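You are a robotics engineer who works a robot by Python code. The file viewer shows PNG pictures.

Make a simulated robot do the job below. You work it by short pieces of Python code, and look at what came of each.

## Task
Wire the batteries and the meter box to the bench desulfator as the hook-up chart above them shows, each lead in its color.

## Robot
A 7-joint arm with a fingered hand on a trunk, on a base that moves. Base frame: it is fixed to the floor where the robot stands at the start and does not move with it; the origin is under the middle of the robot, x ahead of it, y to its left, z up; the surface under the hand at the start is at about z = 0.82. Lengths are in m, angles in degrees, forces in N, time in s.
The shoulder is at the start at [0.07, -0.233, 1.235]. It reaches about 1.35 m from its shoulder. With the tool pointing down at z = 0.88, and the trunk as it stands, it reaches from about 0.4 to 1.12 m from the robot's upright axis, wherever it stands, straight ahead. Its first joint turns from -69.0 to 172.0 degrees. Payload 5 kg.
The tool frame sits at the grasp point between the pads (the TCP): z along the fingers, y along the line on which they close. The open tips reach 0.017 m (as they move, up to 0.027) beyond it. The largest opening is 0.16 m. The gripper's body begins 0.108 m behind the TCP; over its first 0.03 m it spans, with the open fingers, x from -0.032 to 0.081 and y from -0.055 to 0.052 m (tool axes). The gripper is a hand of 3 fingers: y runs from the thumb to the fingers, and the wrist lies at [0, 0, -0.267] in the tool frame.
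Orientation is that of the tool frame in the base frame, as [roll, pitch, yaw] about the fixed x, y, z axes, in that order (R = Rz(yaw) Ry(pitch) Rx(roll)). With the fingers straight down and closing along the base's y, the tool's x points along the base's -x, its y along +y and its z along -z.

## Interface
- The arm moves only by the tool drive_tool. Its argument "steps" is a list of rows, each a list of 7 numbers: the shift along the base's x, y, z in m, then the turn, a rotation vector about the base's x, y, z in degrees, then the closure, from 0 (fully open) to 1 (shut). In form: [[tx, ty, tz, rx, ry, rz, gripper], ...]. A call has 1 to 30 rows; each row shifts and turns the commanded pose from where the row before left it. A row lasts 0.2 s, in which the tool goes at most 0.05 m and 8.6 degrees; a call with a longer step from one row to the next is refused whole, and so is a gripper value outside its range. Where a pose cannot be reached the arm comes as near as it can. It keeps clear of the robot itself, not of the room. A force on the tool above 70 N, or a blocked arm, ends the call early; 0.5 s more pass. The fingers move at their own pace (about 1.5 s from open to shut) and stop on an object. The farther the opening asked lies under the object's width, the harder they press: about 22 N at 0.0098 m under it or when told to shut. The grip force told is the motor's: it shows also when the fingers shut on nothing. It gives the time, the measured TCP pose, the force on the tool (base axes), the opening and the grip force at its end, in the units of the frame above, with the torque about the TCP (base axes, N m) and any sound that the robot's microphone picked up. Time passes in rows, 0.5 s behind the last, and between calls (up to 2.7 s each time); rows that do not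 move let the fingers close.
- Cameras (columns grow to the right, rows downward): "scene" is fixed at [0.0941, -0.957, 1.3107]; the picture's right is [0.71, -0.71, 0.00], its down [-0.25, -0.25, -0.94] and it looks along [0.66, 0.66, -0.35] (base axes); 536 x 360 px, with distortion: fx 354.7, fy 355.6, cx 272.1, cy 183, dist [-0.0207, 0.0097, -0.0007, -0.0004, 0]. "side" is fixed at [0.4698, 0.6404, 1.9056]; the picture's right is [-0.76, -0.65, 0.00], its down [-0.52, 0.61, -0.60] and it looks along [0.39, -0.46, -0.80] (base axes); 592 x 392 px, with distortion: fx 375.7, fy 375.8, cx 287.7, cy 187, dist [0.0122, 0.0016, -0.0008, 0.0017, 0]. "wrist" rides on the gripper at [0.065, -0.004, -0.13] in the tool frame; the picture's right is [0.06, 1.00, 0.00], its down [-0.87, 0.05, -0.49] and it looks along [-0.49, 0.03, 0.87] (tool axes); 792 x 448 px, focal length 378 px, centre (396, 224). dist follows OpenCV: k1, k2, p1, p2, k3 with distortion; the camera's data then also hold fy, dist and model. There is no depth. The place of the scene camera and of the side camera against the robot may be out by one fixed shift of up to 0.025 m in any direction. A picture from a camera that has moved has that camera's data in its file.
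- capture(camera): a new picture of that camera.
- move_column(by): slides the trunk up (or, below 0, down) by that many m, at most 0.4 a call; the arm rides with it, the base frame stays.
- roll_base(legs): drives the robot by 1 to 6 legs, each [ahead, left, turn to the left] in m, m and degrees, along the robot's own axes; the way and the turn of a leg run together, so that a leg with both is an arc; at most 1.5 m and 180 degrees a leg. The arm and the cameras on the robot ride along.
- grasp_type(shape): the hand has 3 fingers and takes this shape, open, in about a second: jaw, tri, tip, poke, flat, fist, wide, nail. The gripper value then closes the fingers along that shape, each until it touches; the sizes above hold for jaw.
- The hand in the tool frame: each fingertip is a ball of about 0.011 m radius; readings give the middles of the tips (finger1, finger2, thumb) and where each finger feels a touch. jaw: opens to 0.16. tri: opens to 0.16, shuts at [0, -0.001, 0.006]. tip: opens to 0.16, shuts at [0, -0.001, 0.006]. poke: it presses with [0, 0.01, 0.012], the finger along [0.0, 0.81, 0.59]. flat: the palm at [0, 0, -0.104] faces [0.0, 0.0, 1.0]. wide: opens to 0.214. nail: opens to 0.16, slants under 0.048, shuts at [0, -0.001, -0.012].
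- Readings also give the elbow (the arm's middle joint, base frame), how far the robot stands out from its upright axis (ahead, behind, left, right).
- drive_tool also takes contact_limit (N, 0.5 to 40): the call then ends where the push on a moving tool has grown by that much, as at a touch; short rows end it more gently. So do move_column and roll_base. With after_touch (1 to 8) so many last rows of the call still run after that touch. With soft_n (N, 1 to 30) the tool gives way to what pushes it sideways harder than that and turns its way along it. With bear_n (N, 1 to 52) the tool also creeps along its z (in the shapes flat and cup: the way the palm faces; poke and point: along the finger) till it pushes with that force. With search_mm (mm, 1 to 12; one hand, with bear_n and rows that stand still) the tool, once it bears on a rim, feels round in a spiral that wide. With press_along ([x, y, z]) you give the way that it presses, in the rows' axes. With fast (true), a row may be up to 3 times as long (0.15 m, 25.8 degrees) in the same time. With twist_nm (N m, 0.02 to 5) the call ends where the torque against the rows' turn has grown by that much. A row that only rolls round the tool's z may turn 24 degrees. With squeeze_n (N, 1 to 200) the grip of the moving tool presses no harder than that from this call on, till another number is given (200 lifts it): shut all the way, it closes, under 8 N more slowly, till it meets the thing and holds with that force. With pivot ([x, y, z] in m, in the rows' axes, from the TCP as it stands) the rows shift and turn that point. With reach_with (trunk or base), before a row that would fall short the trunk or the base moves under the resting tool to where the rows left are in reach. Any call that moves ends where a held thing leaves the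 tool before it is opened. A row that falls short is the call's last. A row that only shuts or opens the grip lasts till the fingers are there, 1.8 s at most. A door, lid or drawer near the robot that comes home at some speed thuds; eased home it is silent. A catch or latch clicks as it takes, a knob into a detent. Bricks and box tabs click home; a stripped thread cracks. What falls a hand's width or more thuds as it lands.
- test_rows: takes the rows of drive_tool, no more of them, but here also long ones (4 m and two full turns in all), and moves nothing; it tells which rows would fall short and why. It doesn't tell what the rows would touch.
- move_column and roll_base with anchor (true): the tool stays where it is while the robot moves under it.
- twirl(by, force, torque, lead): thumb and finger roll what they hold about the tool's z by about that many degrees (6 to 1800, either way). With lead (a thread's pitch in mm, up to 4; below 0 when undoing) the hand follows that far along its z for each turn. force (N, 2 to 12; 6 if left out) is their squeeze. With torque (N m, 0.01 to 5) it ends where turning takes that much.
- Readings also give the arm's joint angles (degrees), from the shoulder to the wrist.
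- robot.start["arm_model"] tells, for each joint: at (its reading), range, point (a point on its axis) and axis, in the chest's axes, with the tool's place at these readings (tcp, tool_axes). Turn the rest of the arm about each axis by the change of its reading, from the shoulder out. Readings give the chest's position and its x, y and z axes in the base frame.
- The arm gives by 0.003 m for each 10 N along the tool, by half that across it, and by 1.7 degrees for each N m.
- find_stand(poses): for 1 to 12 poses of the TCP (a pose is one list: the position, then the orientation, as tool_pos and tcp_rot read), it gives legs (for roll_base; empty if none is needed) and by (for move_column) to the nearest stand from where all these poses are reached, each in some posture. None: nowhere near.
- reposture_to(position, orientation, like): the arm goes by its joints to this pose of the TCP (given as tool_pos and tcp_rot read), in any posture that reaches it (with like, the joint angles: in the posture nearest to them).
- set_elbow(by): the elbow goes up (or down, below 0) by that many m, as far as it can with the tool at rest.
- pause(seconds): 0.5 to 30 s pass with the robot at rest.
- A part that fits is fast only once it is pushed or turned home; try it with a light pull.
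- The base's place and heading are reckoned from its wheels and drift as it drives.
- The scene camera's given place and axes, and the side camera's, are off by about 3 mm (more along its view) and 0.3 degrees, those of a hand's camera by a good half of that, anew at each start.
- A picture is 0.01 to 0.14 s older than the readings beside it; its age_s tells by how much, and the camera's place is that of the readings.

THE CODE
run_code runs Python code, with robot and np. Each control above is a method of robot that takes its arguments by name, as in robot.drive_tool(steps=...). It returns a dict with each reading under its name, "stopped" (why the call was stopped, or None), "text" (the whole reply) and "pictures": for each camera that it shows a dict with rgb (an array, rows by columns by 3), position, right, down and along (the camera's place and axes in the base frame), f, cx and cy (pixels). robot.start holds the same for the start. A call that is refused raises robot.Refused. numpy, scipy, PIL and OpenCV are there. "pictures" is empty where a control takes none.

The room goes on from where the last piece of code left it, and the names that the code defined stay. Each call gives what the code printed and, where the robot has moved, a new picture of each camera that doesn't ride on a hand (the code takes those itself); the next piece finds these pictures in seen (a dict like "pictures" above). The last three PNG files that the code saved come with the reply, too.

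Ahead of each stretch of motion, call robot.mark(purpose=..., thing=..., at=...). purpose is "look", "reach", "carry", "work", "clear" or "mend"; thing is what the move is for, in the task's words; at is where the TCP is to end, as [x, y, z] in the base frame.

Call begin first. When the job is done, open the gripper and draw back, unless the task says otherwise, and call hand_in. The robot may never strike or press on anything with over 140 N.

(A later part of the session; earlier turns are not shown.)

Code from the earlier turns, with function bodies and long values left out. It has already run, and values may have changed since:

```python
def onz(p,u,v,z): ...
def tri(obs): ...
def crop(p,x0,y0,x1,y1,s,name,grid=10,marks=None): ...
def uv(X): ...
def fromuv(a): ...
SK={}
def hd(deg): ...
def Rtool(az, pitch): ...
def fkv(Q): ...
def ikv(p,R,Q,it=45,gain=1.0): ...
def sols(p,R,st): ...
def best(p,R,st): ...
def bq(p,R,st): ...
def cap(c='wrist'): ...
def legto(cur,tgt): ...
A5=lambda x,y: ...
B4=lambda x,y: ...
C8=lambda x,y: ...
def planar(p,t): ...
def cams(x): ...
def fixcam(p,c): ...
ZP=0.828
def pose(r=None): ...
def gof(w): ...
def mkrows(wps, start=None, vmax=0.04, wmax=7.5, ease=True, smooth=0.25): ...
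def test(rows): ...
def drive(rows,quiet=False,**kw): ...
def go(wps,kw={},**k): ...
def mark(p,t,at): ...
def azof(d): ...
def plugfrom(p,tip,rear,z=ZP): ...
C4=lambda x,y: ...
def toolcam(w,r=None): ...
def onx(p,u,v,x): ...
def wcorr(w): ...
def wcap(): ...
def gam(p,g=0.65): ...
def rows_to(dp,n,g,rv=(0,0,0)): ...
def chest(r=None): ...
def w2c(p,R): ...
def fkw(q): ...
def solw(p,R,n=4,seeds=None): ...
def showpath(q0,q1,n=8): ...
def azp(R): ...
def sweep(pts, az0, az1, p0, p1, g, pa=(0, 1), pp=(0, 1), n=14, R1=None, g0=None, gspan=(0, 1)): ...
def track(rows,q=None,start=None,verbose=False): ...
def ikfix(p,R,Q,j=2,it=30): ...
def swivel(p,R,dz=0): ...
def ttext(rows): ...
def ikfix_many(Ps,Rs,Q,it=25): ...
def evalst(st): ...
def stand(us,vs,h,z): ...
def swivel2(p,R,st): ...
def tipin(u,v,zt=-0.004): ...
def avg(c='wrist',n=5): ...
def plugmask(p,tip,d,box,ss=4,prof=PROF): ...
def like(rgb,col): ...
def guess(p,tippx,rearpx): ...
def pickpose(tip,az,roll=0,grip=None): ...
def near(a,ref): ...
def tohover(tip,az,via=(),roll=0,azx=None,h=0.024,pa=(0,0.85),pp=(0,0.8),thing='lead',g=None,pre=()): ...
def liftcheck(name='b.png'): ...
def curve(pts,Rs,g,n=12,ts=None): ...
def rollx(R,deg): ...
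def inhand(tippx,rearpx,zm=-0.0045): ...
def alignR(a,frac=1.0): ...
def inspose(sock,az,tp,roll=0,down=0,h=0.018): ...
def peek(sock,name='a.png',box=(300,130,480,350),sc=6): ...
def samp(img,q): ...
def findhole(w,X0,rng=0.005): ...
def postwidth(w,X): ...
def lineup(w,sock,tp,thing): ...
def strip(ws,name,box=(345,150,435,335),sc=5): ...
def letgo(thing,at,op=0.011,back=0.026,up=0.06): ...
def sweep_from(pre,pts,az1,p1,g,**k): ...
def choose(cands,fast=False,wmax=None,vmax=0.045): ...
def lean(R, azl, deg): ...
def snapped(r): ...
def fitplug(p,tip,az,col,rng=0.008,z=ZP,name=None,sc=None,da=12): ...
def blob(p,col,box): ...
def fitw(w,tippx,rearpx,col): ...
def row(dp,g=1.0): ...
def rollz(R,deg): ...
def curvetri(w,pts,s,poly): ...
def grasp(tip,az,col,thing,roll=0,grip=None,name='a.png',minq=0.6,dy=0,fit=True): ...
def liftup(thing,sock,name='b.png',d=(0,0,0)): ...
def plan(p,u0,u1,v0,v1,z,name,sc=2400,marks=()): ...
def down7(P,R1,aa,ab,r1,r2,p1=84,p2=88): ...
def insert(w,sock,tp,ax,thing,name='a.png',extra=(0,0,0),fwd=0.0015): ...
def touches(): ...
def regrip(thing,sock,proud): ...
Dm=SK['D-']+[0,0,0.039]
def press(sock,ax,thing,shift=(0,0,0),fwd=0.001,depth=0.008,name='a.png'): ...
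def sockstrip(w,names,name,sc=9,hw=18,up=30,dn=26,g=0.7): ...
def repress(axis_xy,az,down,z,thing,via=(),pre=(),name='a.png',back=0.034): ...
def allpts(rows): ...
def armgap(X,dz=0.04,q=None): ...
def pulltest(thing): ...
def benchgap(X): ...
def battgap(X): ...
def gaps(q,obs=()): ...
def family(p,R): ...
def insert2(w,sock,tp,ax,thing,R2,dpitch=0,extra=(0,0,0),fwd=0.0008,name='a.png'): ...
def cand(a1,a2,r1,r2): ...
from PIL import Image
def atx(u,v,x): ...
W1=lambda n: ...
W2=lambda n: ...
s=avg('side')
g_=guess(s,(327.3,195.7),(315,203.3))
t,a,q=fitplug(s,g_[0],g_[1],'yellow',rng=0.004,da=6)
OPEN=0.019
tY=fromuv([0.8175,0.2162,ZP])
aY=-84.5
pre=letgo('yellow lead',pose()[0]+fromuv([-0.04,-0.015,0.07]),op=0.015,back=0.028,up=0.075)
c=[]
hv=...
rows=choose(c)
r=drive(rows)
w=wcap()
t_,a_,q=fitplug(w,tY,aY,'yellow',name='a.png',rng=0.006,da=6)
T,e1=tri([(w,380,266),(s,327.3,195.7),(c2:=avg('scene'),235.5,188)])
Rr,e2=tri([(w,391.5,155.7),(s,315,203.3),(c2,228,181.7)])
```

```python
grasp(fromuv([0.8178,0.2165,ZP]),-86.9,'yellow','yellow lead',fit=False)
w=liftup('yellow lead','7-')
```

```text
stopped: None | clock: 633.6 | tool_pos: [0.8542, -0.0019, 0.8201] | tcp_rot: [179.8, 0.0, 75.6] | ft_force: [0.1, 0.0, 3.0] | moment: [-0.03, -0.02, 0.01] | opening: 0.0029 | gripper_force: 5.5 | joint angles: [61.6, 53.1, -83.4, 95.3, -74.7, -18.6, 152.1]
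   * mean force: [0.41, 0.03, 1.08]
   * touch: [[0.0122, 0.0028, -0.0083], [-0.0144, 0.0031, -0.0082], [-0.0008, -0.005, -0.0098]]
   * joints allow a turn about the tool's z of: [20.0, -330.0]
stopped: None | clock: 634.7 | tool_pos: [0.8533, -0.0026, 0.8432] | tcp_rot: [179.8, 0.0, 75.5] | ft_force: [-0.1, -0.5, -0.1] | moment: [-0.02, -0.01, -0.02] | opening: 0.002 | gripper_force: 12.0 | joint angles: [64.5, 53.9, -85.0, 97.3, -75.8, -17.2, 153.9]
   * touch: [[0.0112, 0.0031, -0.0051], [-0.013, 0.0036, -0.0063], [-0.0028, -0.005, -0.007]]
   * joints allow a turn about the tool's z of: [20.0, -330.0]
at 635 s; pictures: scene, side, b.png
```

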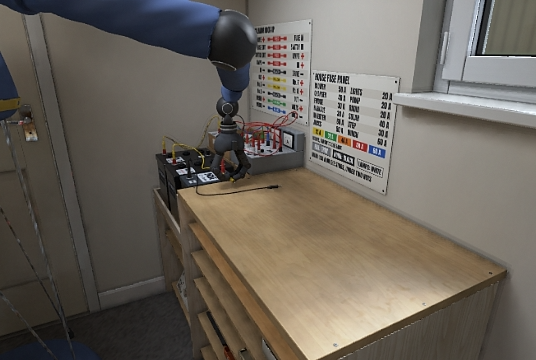

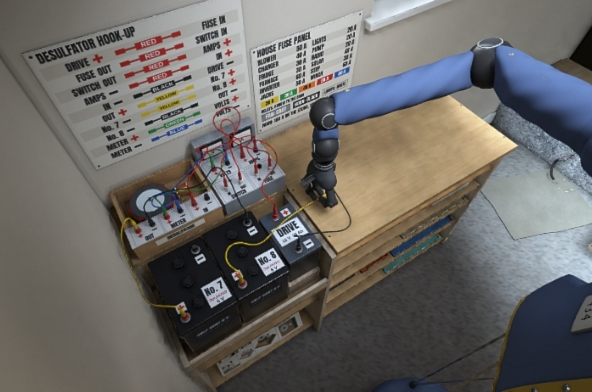

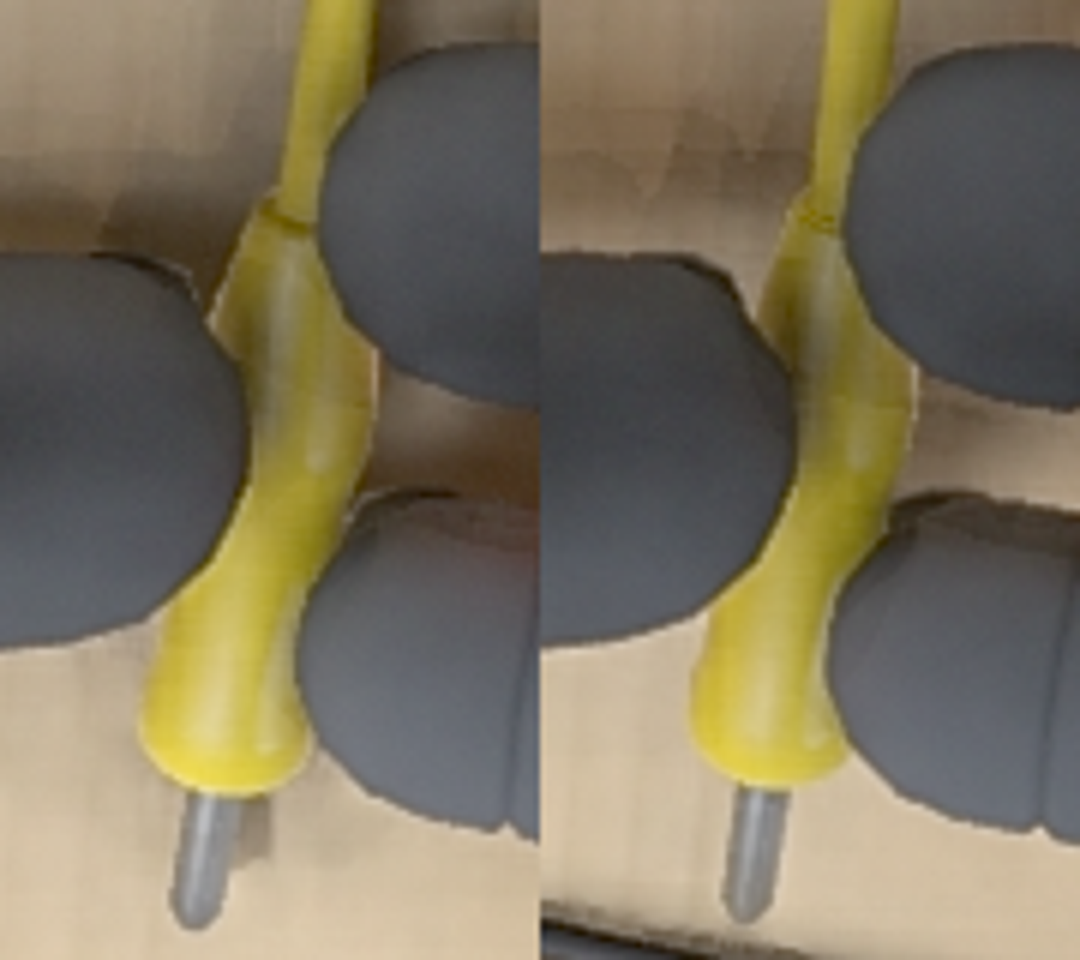

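```python
tp,ax=inhand((378.5,303.0),(391.0,185.3),zm=-0.005)
p,R=pose();a0_,_=azp(R);print(uv(p),a0_)
ph,Ri=inspose(SK['7-'],-2,tp,roll=np.degrees(ax[1]),down=5,h=0.018);print(uv(ph),uv(Ri@ax))
c=[]
for (a1,p1,a2,p2,r2,a3,p3) in [(85,30,62,62,-8,25,76),(80,35,55,66,-10,20,78),(88,25,68,60,-6,30,76)]:
    pts=[p,fromuv([0.808,0.27,0.93]),fromuv([0.775,0.36,1.015]),fromuv([0.755,0.48,1.04]),fromuv([0.785,0.61,1.03]),fromuv([0.855,0.68,0.98]),ph]
    c.append(curve(pts,[R,rollz(Rtool(a1,p1),-3),rollz(Rtool(a2,p2),r2),rollz(Rtool(a3,p3),-6),Ri,Ri],1.0,n=26,ts=[0,0.18,0.42,0.66,0.92,1]))
rows=choose(c)
q,_,_=track(rows,verbose=True);print(gaps(q,[Dm,SK['7+']+[0,0,0.045],SK['8+']+[0,0,0.045]]))
```

```text
tip [-0.0434 -0.0041 -0.0055] skew y -2.4  z -0.7 deg
[0.8131 0.2587 0.8432] 93.32503053947121
[0.88   0.6859 0.9077] [-0.1001  0.0035 -0.995 ]
0 21 [ 22.  -9. -38.  66.  67. -11.  91.] 13.2 0.0 every row is in reach
1 21 [ 22.  -9. -37.  66.  66. -10.  91.] 13.4 0.0 every row is in reach
2 21 [ 22.  -9. -39.  66.  67. -11.  92.] 12.9 0.0 every row is in reach
-> take 0
   0 [ 68.  57. -89.  99. -70. -13. 154.] 0.0
   3 [ 67.  69. -86. 109. -51.  -3. 152.] 0.0
   6 [ 57.  74. -80. 120. -28. -11. 157.] 0.0
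   9 [ 45.  68. -78. 125.   1. -30. 150.] 0.0
   12 [ 35.  47. -76. 123.  42. -53. 118.] 0.0
   15 [ 23.  15. -58. 104.  71. -41.  81.] 0.0
   18 [ 22.  -7. -41.  74.  70. -15.  86.] 0.0
(np.float64(0.283), np.float64(0.092), [np.float64(0.284), np.float64(0.113), np.float64(0.086)], array([0.5225, 0.6974, 0.9226]))
at 640 s; pictures: scene, side
```

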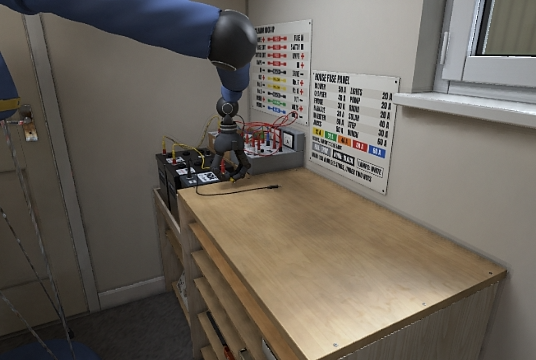

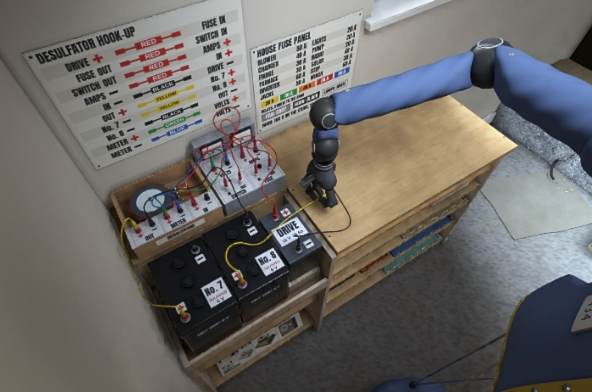

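```python
mark('carry','yellow lead',ph)
r=drive(rows,squeeze_n=12)
w=peek('7-');Image.fromarray(gam(w,0.8)['rgb']).resize((1584,896),Image.BICUBIC).save('b.png')
print(armgap(SK['8+']+[0,0,0.045]),armgap(SK['7+']+[0,0,0.045]))
crop(cap('side'),140,190,300,330,6,'c.png')
```

```text
stopped: None | clock: 645.8 | tool_pos: [1.0475, 0.3851, 0.908] | tcp_rot: [156.3, -84.4, 3.9] | ft_force: [0.9, 0.7, -0.4] | moment: [0.0, -0.02, 0.01] | opening: 0.0015 | gripper_force: 11.8 | joint angles: [26.8, -3.4, -51.8, 64.9, 74.9, -21.8, 97.5]
   * touch: [[0.0108, 0.0031, -0.0034], [-0.0135, 0.0029, -0.0069], [-0.0026, -0.0053, -0.0054]]
   * joints allow a turn about the tool's z of: [60.0, -270.0]
[array([0.3952, 0.2941, 0.9415]), array([0.5202, 0.6946, 0.8685]), array([0.6104, 0.6973, 0.8957])]
[array([0.3952, 0.2941, 0.9415]), array([0.5202, 0.6946, 0.8685]), array([0.6104, 0.6973, 0.8957])]
[np.float64(0.189), np.float64(0.116), np.float64(0.084)] [np.float64(0.199), np.float64(0.128), np.float64(0.105)]
at 646 s; pictures: scene, side, a.png, b.png, c.png
```

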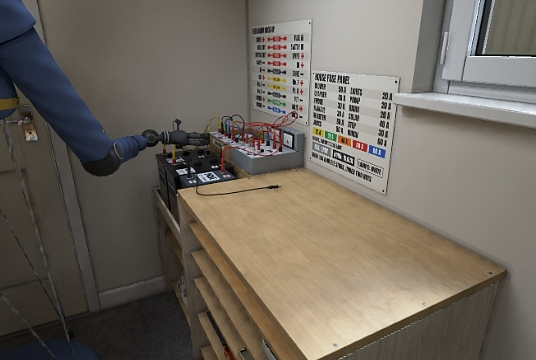

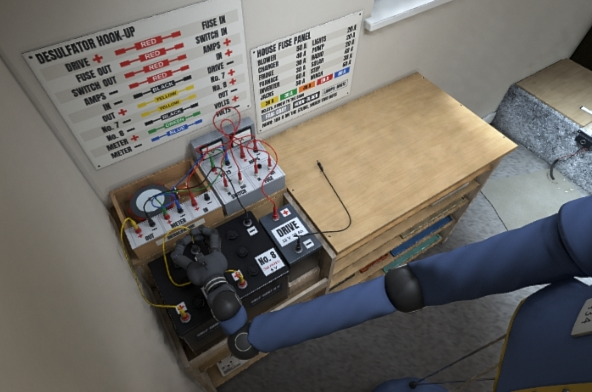

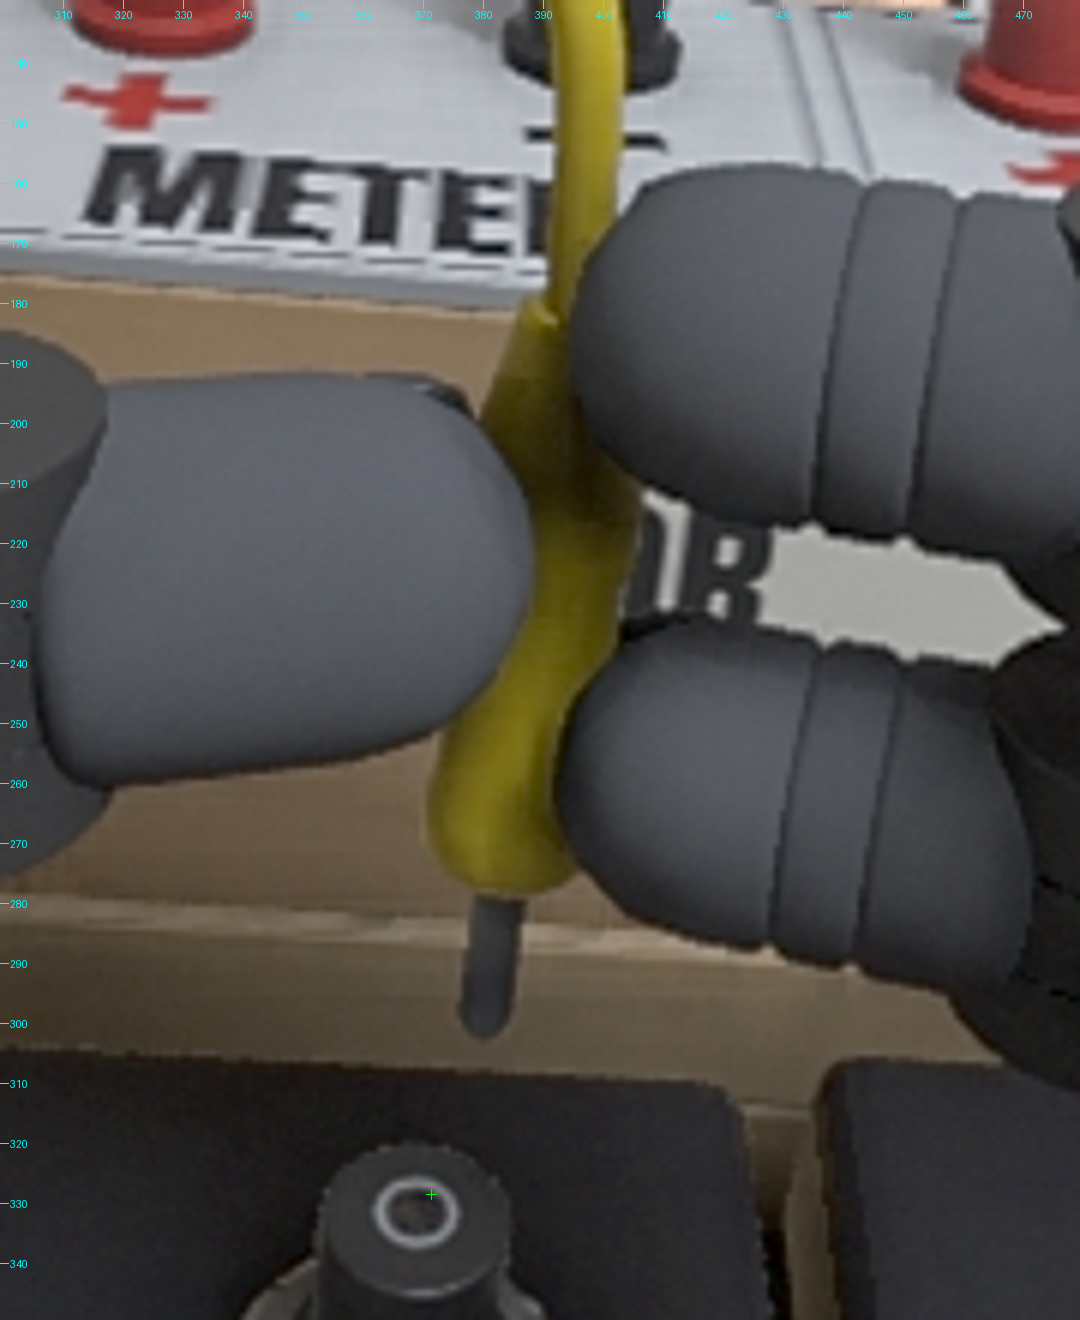

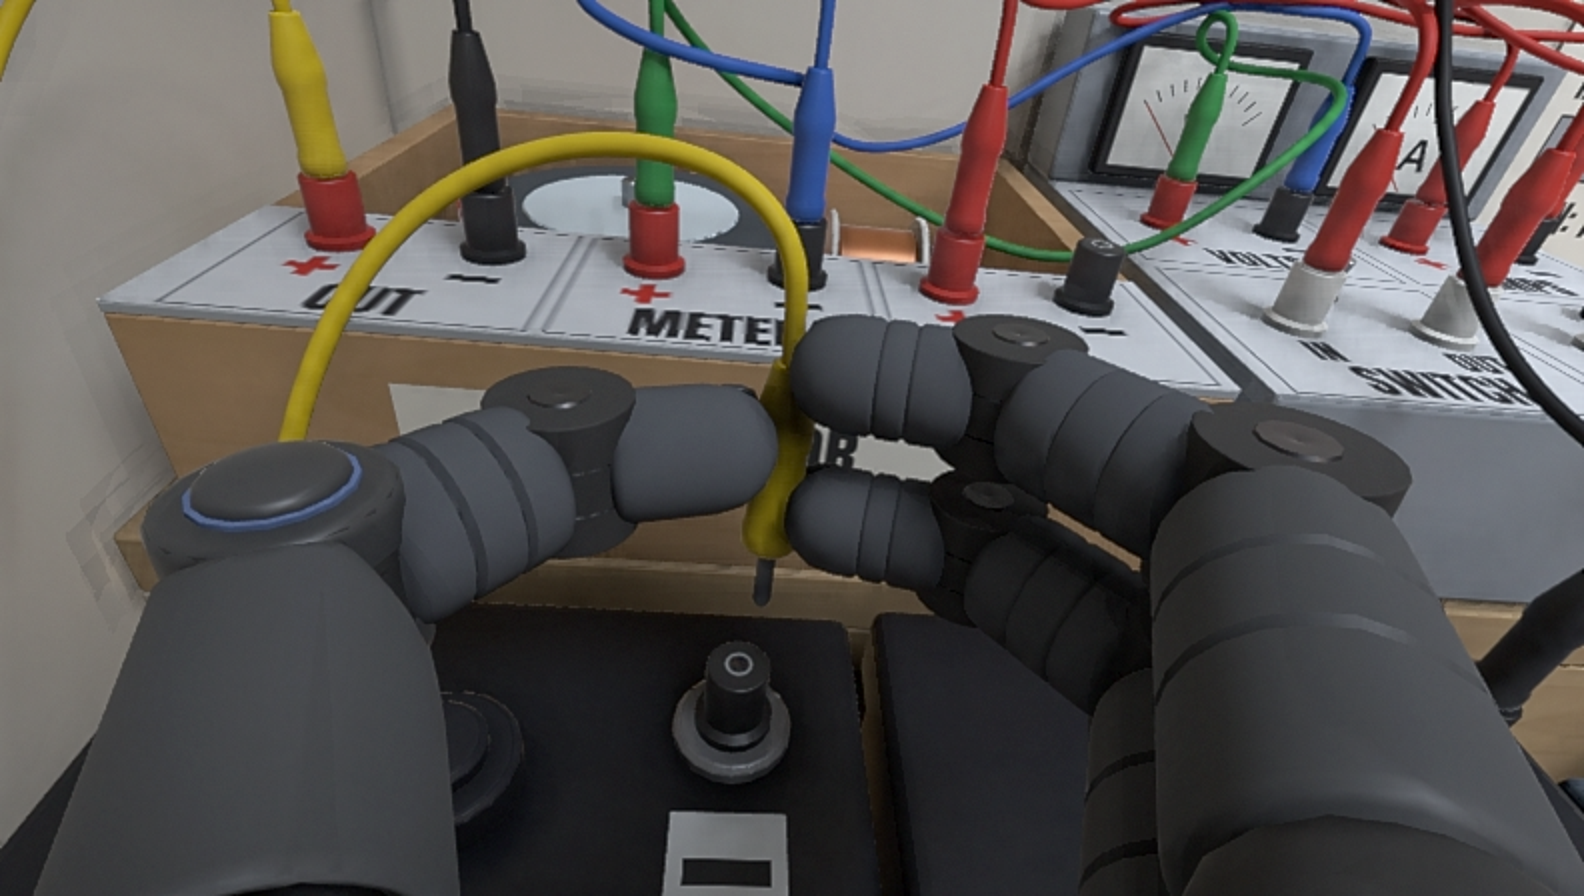

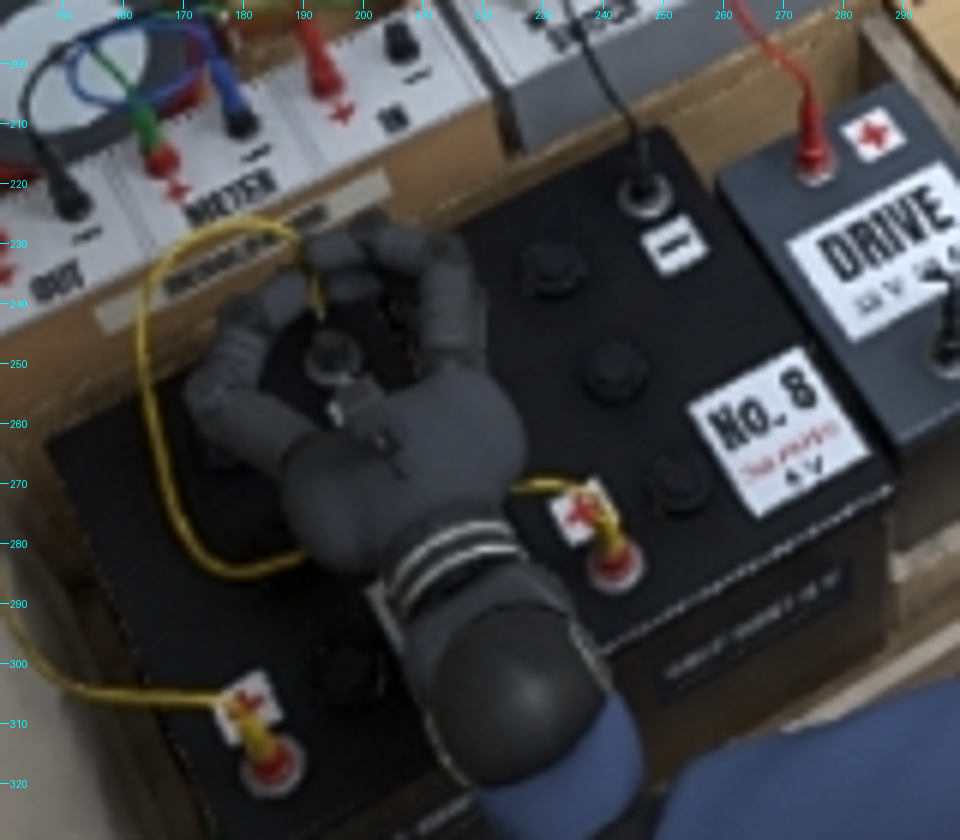

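```python
tp,ax=inhand((380.0,302.4),(392.2,182.8),zm=-0.005)
aw=w['R']@ax;print('axis uv',uv(aw),'tilt',np.degrees(np.arccos(-aw[2])))
assert np.degrees(np.arccos(-aw[2]))<8.3
ok=insert(w,'7-',tp,ax,'yellow lead',extra=hd(-2)*0.0004,fwd=0.0005)
```

```text
tip [-0.0425 -0.0035 -0.0061] skew y -2.1  z -1.6 deg
axis uv [-0.117   0.0018 -0.9931] tilt 6.721318120849894
hole [-1.3  1.5  0. ] q 56 post [15.12 -0.03] 0.55
shift [  0.1   3.8 -15.9]
stopped: None | clock: 648.0 | tool_pos: [1.0489, 0.3887, 0.8827] | tcp_rot: [156.3, -84.5, 4.1] | ft_force: [1.1, -0.3, 1.3] | moment: [-0.02, 0.01, 0.02] | opening: 0.001 | gripper_force: 14.1 | joint angles: [25.0, -6.1, -47.1, 61.5, 71.5, -16.5, 98.6]
   * touch: [[0.011, 0.0033, -0.0044], [-0.015, 0.0021, -0.0061], [-0.0032, -0.0051, -0.0055]]
   * joints allow a turn about the tool's z of: [30.0, -280.0]
stopped: None | clock: 650.0 | tool_pos: [1.0467, 0.3907, 0.867] | tcp_rot: [157.9, -84.7, 2.5] | ft_force: [-3.1, -1.0, 16.5] | moment: [0.07, 0.1, 0.01] | opening: 0.0006 | gripper_force: 18.3 | joint angles: [24.8, -6.8, -46.5, 58.7, 70.7, -14.9, 100.8]
   * touch: [[0.0111, 0.0029, -0.0064], [-0.0141, 0.0042, -0.0031], [-0.0014, -0.0048, -0.0048]]
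   * joints allow a turn about the tool's z of: [20.0, -290.0]
   * heard: snap
SNAP
at 650 s; pictures: scene, side, a.png
```

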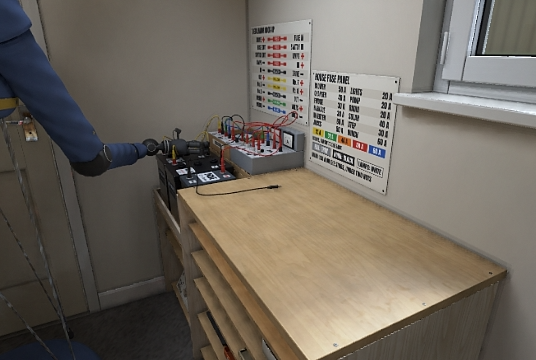

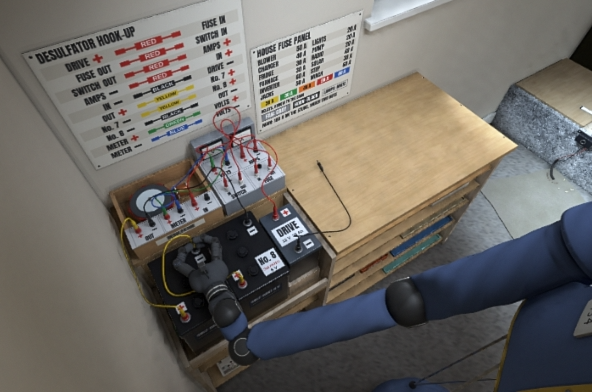

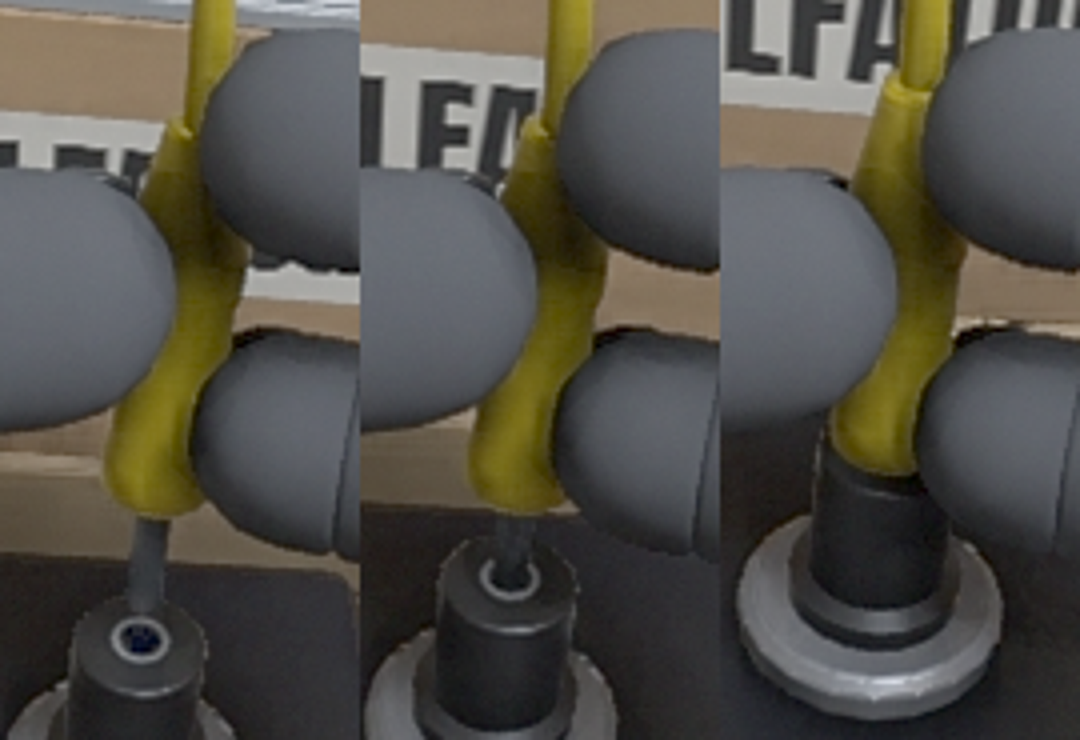

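```python
pulltest('yellow lead');w=wcap();crop(gam(w,0.6),340,220,440,320,7,'c.png')
s=avg('side');c=avg('scene')
crop(s,305,150,335,180,24,'a.png',grid=5);crop(c,260,176,290,196,24,'b.png',grid=5)
```

```text
pull [0.3, 2.1, -2.2] k 3517 rose 0.0005
at 651 s; pictures: scene, side, c.png, a.png, b.png
```

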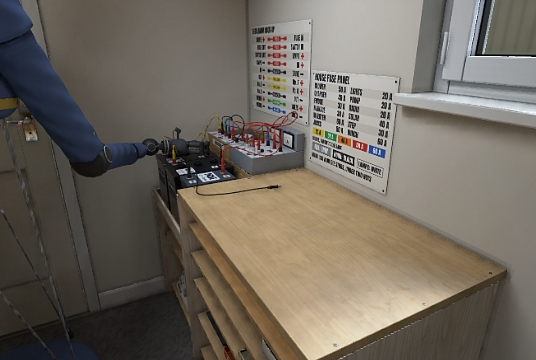

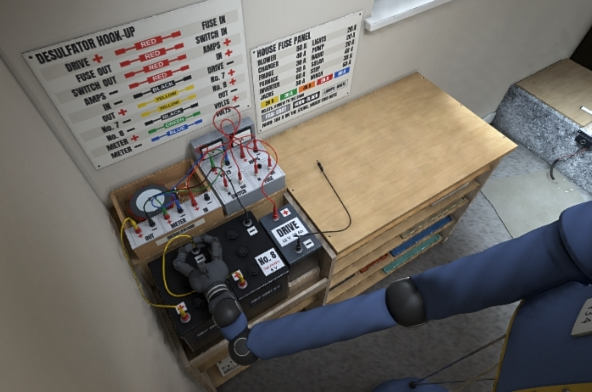

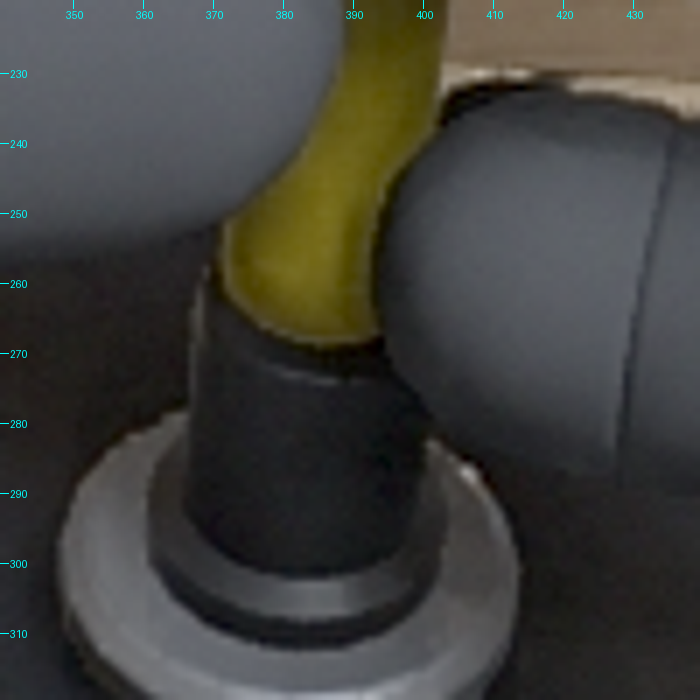

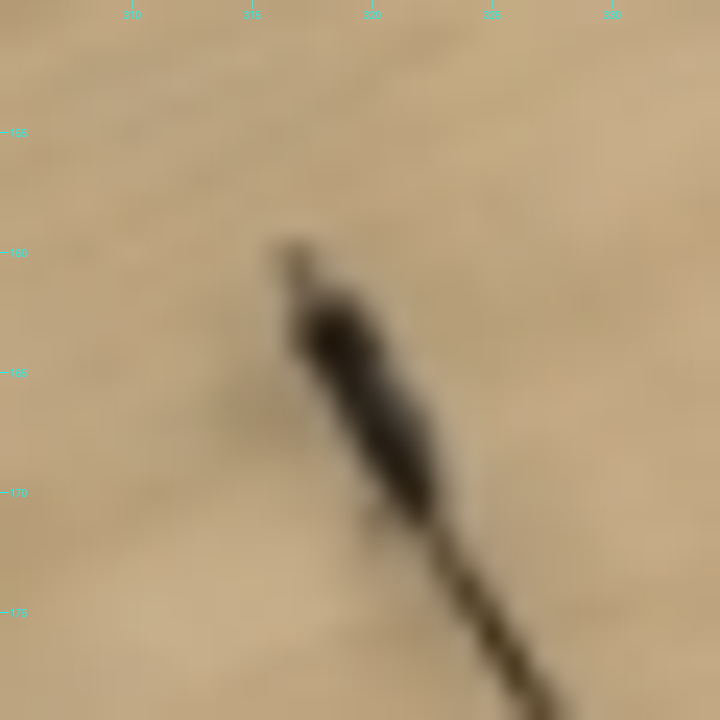

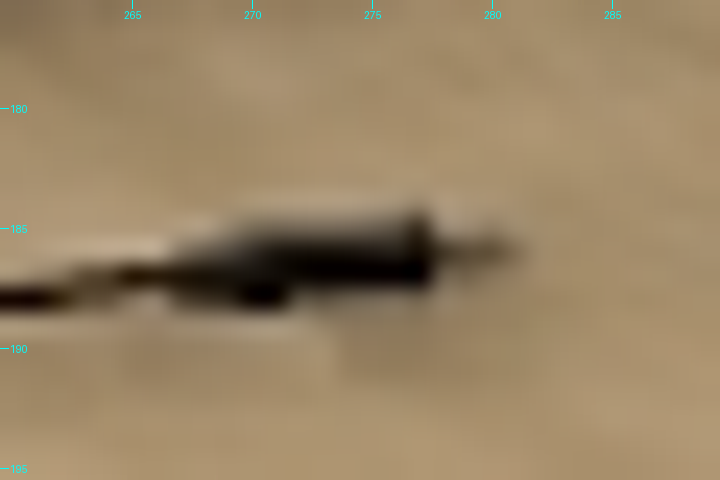

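```python
T,e1=tri([(s,316.3,159.6),(c,280.8,186)]);Rr,e2=tri([(s,322.2,171),(c,267,186.8)]);print(uv(T),e1,uv(Rr),e2,np.linalg.norm(T-Rr))
g_=guess(s,(316.3,159.6),(322.2,171));print(uv(g_[0]),g_[1])
crop(s,130,130,290,240,8,'a.png');crop(c,200,100,280,175,14,'b.png',grid=5)
```

```text
[0.9725 0.1549 0.8274] [0.0017, 0.0017] [0.9191 0.1667 0.8278] [0.0012, 0.0012] 0.05469472104954236
[0.9728 0.1546 0.828 ] -12.992777534398595
at 651 s; pictures: a.png, b.png
```

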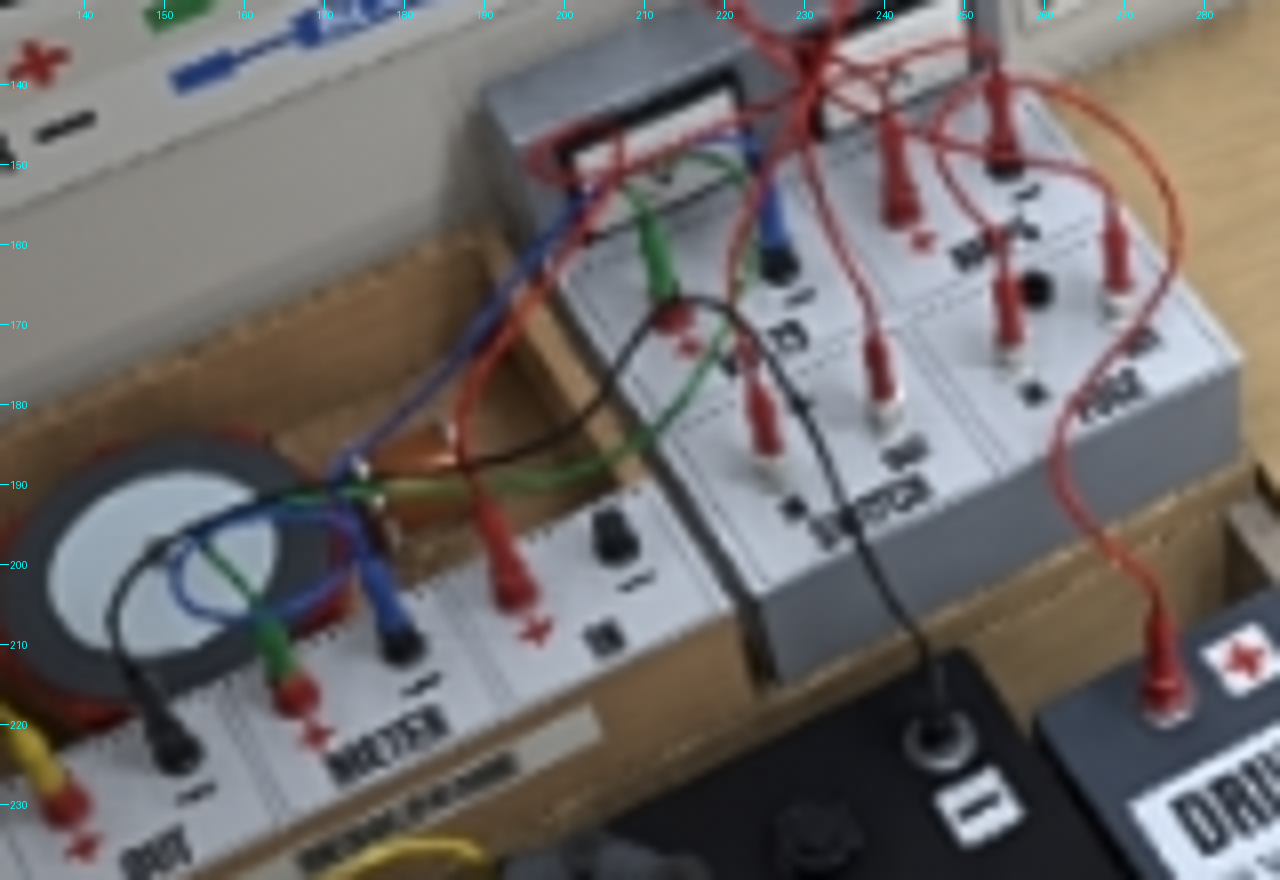

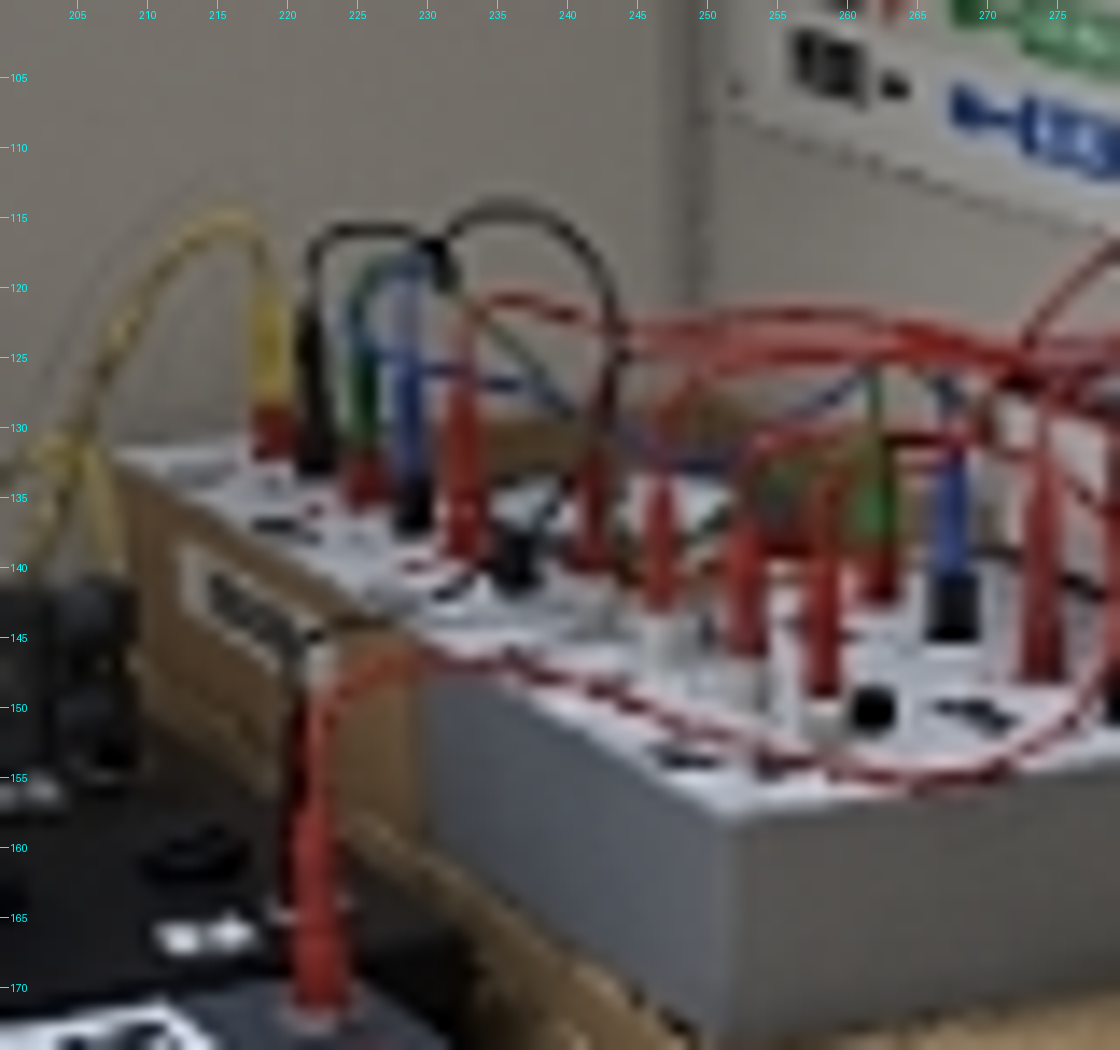

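```python
A=np.array([(246,212),(241,204),(236,195),(232,186),(228,177),(222,169),(217,166.7),(212,168),(207,176),(201,184),(194,187),(187,188),(175,189),(163,191.5),(152,196),(145,204),(145,211)])
B=np.array([(221,149),(222,145),(226,144),(231,143),(235,140),(239,135),(242,130),(243.5,124),(242,118),(238,114.8),(234,114.7),(231,117),(231.5,119.5),(230,117),(226,115.8),(222.5,117),(221.7,121)])
Bd=np.concatenate([np.linspace(B[i],B[i+1],10) for i in range(len(B)-1)])
for a in A:
    res=[]
    for j,b in enumerate(Bd):
        X,e=tri([(s,*a),(c,*b)]);res.append((e[0],j,X))
    es=np.array([x[0] for x in res]);loc=[j for j in range(len(es)) if es[j]<0.004 and (j==0 or es[j]<=es[j-1]) and (j==len(es)-1 or es[j]<es[j+1])]
    print(a,[(j,np.round(uv(res[j][2]),3).tolist()) for j in loc])
```

```text
[246. 212.] [(0, [0.87, 0.502, 0.894])]
[241. 204.] [(16, [0.891, 0.506, 0.913]), (20, [0.894, 0.505, 0.912])]
[236. 195.] [(33, [0.926, 0.505, 0.919])]
[232. 186.] [(45, [0.95, 0.504, 0.938]), (155, [0.891, 0.524, 1.018])]
[228. 177.] [(57, [0.97, 0.505, 0.963]), (60, [0.971, 0.505, 0.966]), (120, [0.931, 0.517, 1.014]), (132, [0.922, 0.52, 1.026]), (140, [0.912, 0.523, 1.033])]
[222. 169.] [(71, [0.984, 0.514, 0.994]), (95, [0.954, 0.523, 1.032]), (100, [0.948, 0.525, 1.034])]
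[217.  166.7] [(81, [0.982, 0.528, 1.016]), (90, [0.969, 0.532, 1.03])]
[212. 168.] [(78, [0.991, 0.542, 1.009]), (82, [0.987, 0.543, 1.015]), (90, [0.975, 0.546, 1.027])]
[207. 176.] [(66, [1.002, 0.561, 0.972]), (102, [0.961, 0.57, 1.022])]
[201. 184.] [(57, [1.004, 0.585, 0.944]), (60, [1.006, 0.585, 0.947]), (120, [0.961, 0.594, 0.999]), (132, [0.951, 0.596, 1.012]), (140, [0.94, 0.598, 1.019])]
[194. 187.] [(56, [1.012, 0.608, 0.936]), (120, [0.968, 0.615, 0.994]), (135, [0.953, 0.618, 1.01]), (140, [0.947, 0.619, 1.014])]
[187. 188.] [(57, [1.022, 0.628, 0.933]), (60, [1.023, 0.627, 0.937]), (120, [0.977, 0.634, 0.991]), (133, [0.964, 0.636, 1.005]), (140, [0.955, 0.637, 1.012])]
[175. 189.] [(60, [1.041, 0.661, 0.931]), (111, [0.988, 0.666, 0.995]), (130, [0.984, 0.667, 0.998])]
[163.  191.5] [(61, [1.056, 0.697, 0.925]), (110, [1.001, 0.7, 0.991]), (130, [0.998, 0.7, 0.992])]
[152. 196.] [(58, [1.069, 0.733, 0.912]), (60, [1.07, 0.732, 0.913]), (116, [1.016, 0.733, 0.976]), (128, [1.01, 0.733, 0.983]), (130, [1.009, 0.733, 0.984])]
[145. 204.] [(52, [1.07, 0.763, 0.888]), (144, [0.991, 0.76, 0.985])]
[145. 211.] [(45, [1.06, 0.772, 0.87]), (155, [0.98, 0.769, 0.97])]
at 651 s; pictures: none, as the robot has not moved
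```

```python
tK=fromuv([0.9727,0.1548,ZP]);aK=-12.7
pg,Rg=pickpose(tK,aK);hv=pg+[0,0,0.024]
pre=letgo('yellow lead',pose()[0]+fromuv([-0.04,0,0.09]),op=0.013,back=0.028,up=0.09)
p1,R1,_=pre[-1]
cs=[]
for keys,ts in [([R1,Rtool(25,78),Rtool(68,52),Rtool(105,15),Rtool(140,0),Rg,Rg],[0,0.15,0.38,0.58,0.76,0.93,1]),([R1,Rtool(30,75),Rtool(75,45),Rtool(112,10),Rtool(145,0),Rg,Rg],[0,0.15,0.38,0.58,0.76,0.93,1]),([R1,rollz(Rtool(22,76),-6),rollz(Rtool(62,52),-10),Rtool(100,15),Rtool(138,0),Rg,Rg],[0,0.15,0.38,0.58,0.76,0.93,1])]:
    pts=[p1,fromuv([0.825,0.645,1.04]),fromuv([0.83,0.46,1.075]),fromuv([0.875,0.27,1.03]),hv+[0,0,0.07],hv]
    cs.append(pre+curve(pts,keys,gof(OPEN),n=26,ts=ts))
rows=choose(cs);print(uv(hv));track(rows,verbose=True)
mark('reach','black lead',hv)
r=drive(rows)
w=wcap();crop(gam(w,0.8),320,90,470,310,5,'b.png')
crop(cap('side'),130,170,370,330,5,'a.png')
```

```text
0 30 [  86.   54. -118.   82.  -58.    2.   69.] 8.8 0.0 every row is in reach
1 30 [  86.   54. -118.   82.  -58.    2.   69.] 9.6 0.0 every row is in reach
2 29 [  86.   54. -118.   82.  -58.    2.   69.] 7.6 0.0 every row is in reach
-> take 1
[0.9314 0.1648 0.846 ]
   0 [ 23.  -8. -44.  63.  70. -14.  97.] 0.0
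   3 [ 17.  -5. -40.  86.  64. -19.  80.] 0.0
   6 [ 14.  12. -37. 108.  37. -43.  91.] 0.0
   9 [ 15.  24. -20. 117. -26. -53. 132.] 0.0
   12 [ 27.  38. -17. 113. -68. -32. 159.] 0.0
   15 [ 49.  53. -44. 106. -72. -10. 157.] 0.0
   18 [ 77.  57. -79. 100. -74.   2. 146.] 0.0
   21 [  97.   54. -111.   97.  -70.    8.  127.] 0.0
   24 [ 101.   54. -123.   94.  -66.    5.  101.] 0.0
   27 [  92.   55. -122.   86.  -60.    4.   72.] 0.0
stopped: None | clock: 658.6 | tool_pos: [0.9372, -0.1289, 0.8463] | tcp_rot: [179.9, -0.3, 149.3] | ft_force: [0.4, 0.1, -0.3] | moment: [-0.03, -0.02, 0.01] | opening: 0.0194 | gripper_force: 0.1 | joint angles: [86.5, 54.4, -117.5, 84.2, -59.5, 0.7, 70.2]
   * joints allow a turn about the tool's z of: [110.0, -250.0]
at 659 s; pictures: scene, side, b.png, a.png
```

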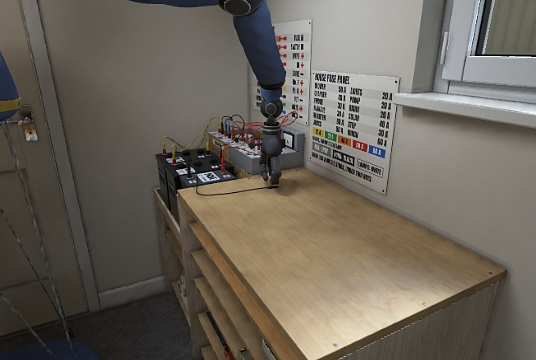

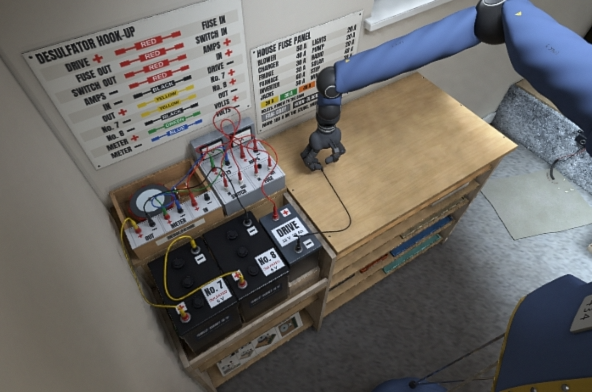

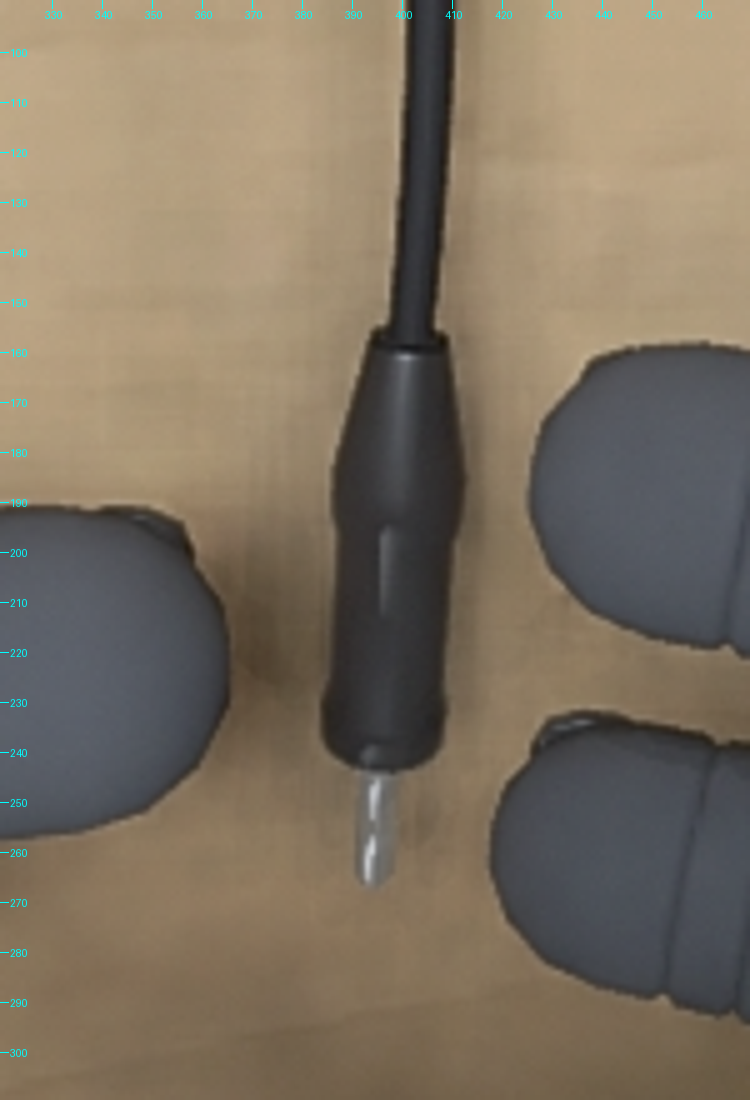

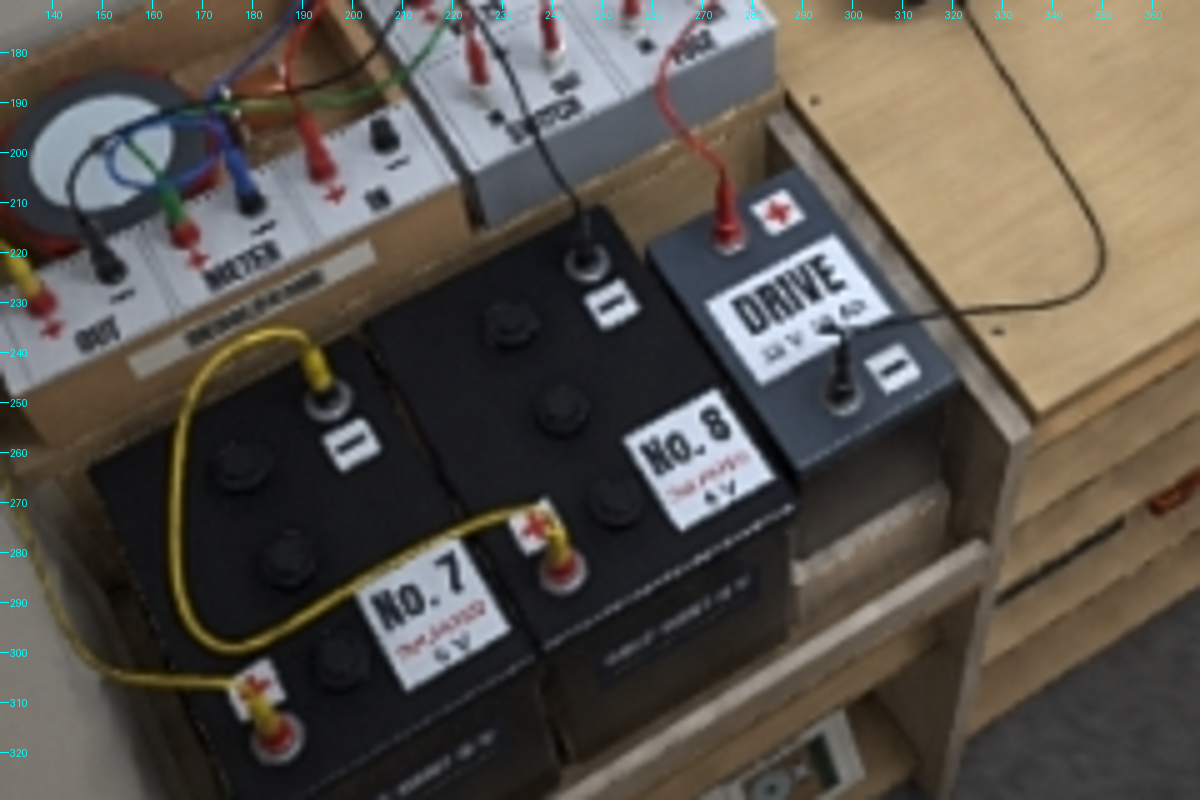

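```python
g_=guess(w,(394,266.3),(401.5,157));print(uv(g_[0]),g_[1])
assert np.linalg.norm(g_[0]-tK)<0.005
grasp(g_[0]-hd(g_[1])*0.0003,g_[1],'black','black lead',fit=False)
w=liftup('black lead','I-')
```

```text
[0.9717 0.1573 0.828 ] -12.591142182609609
stopped: None | clock: 661.8 | tool_pos: [0.9371, -0.1244, 0.8201] | tcp_rot: [-179.9, 0.1, 150.0] | ft_force: [-1.1, 0.7, 2.8] | moment: [-0.01, -0.05, 0.01] | opening: 0.0031 | gripper_force: 4.6 | joint angles: [84.2, 53.3, -117.4, 82.7, -57.7, 0.0, 69.4]
   * mean force: [0.29, 0.13, 0.81]
   * touch: [[0.0114, 0.0029, -0.007], [-0.0141, 0.0037, -0.0073], [-0.0007, -0.0057, -0.0092]]
   * joints allow a turn about the tool's z of: [110.0, -250.0]
stopped: None | clock: 663.7 | tool_pos: [0.9368, -0.1242, 0.8429] | tcp_rot: [-179.9, 0.1, 149.9] | ft_force: [0.1, -0.1, -0.2] | moment: [0.02, 0.02, -0.02] | opening: 0.002 | gripper_force: 11.3 | joint angles: [85.7, 54.3, -116.6, 84.4, -59.8, -0.1, 69.8]
   * touch: [[0.0102, 0.0034, -0.006], [-0.0129, 0.003, -0.0059], [-0.0041, -0.0058, -0.0059]]
   * joints allow a turn about the tool's z of: [110.0, -250.0]
at 664 s; pictures: scene, side, b.png
```

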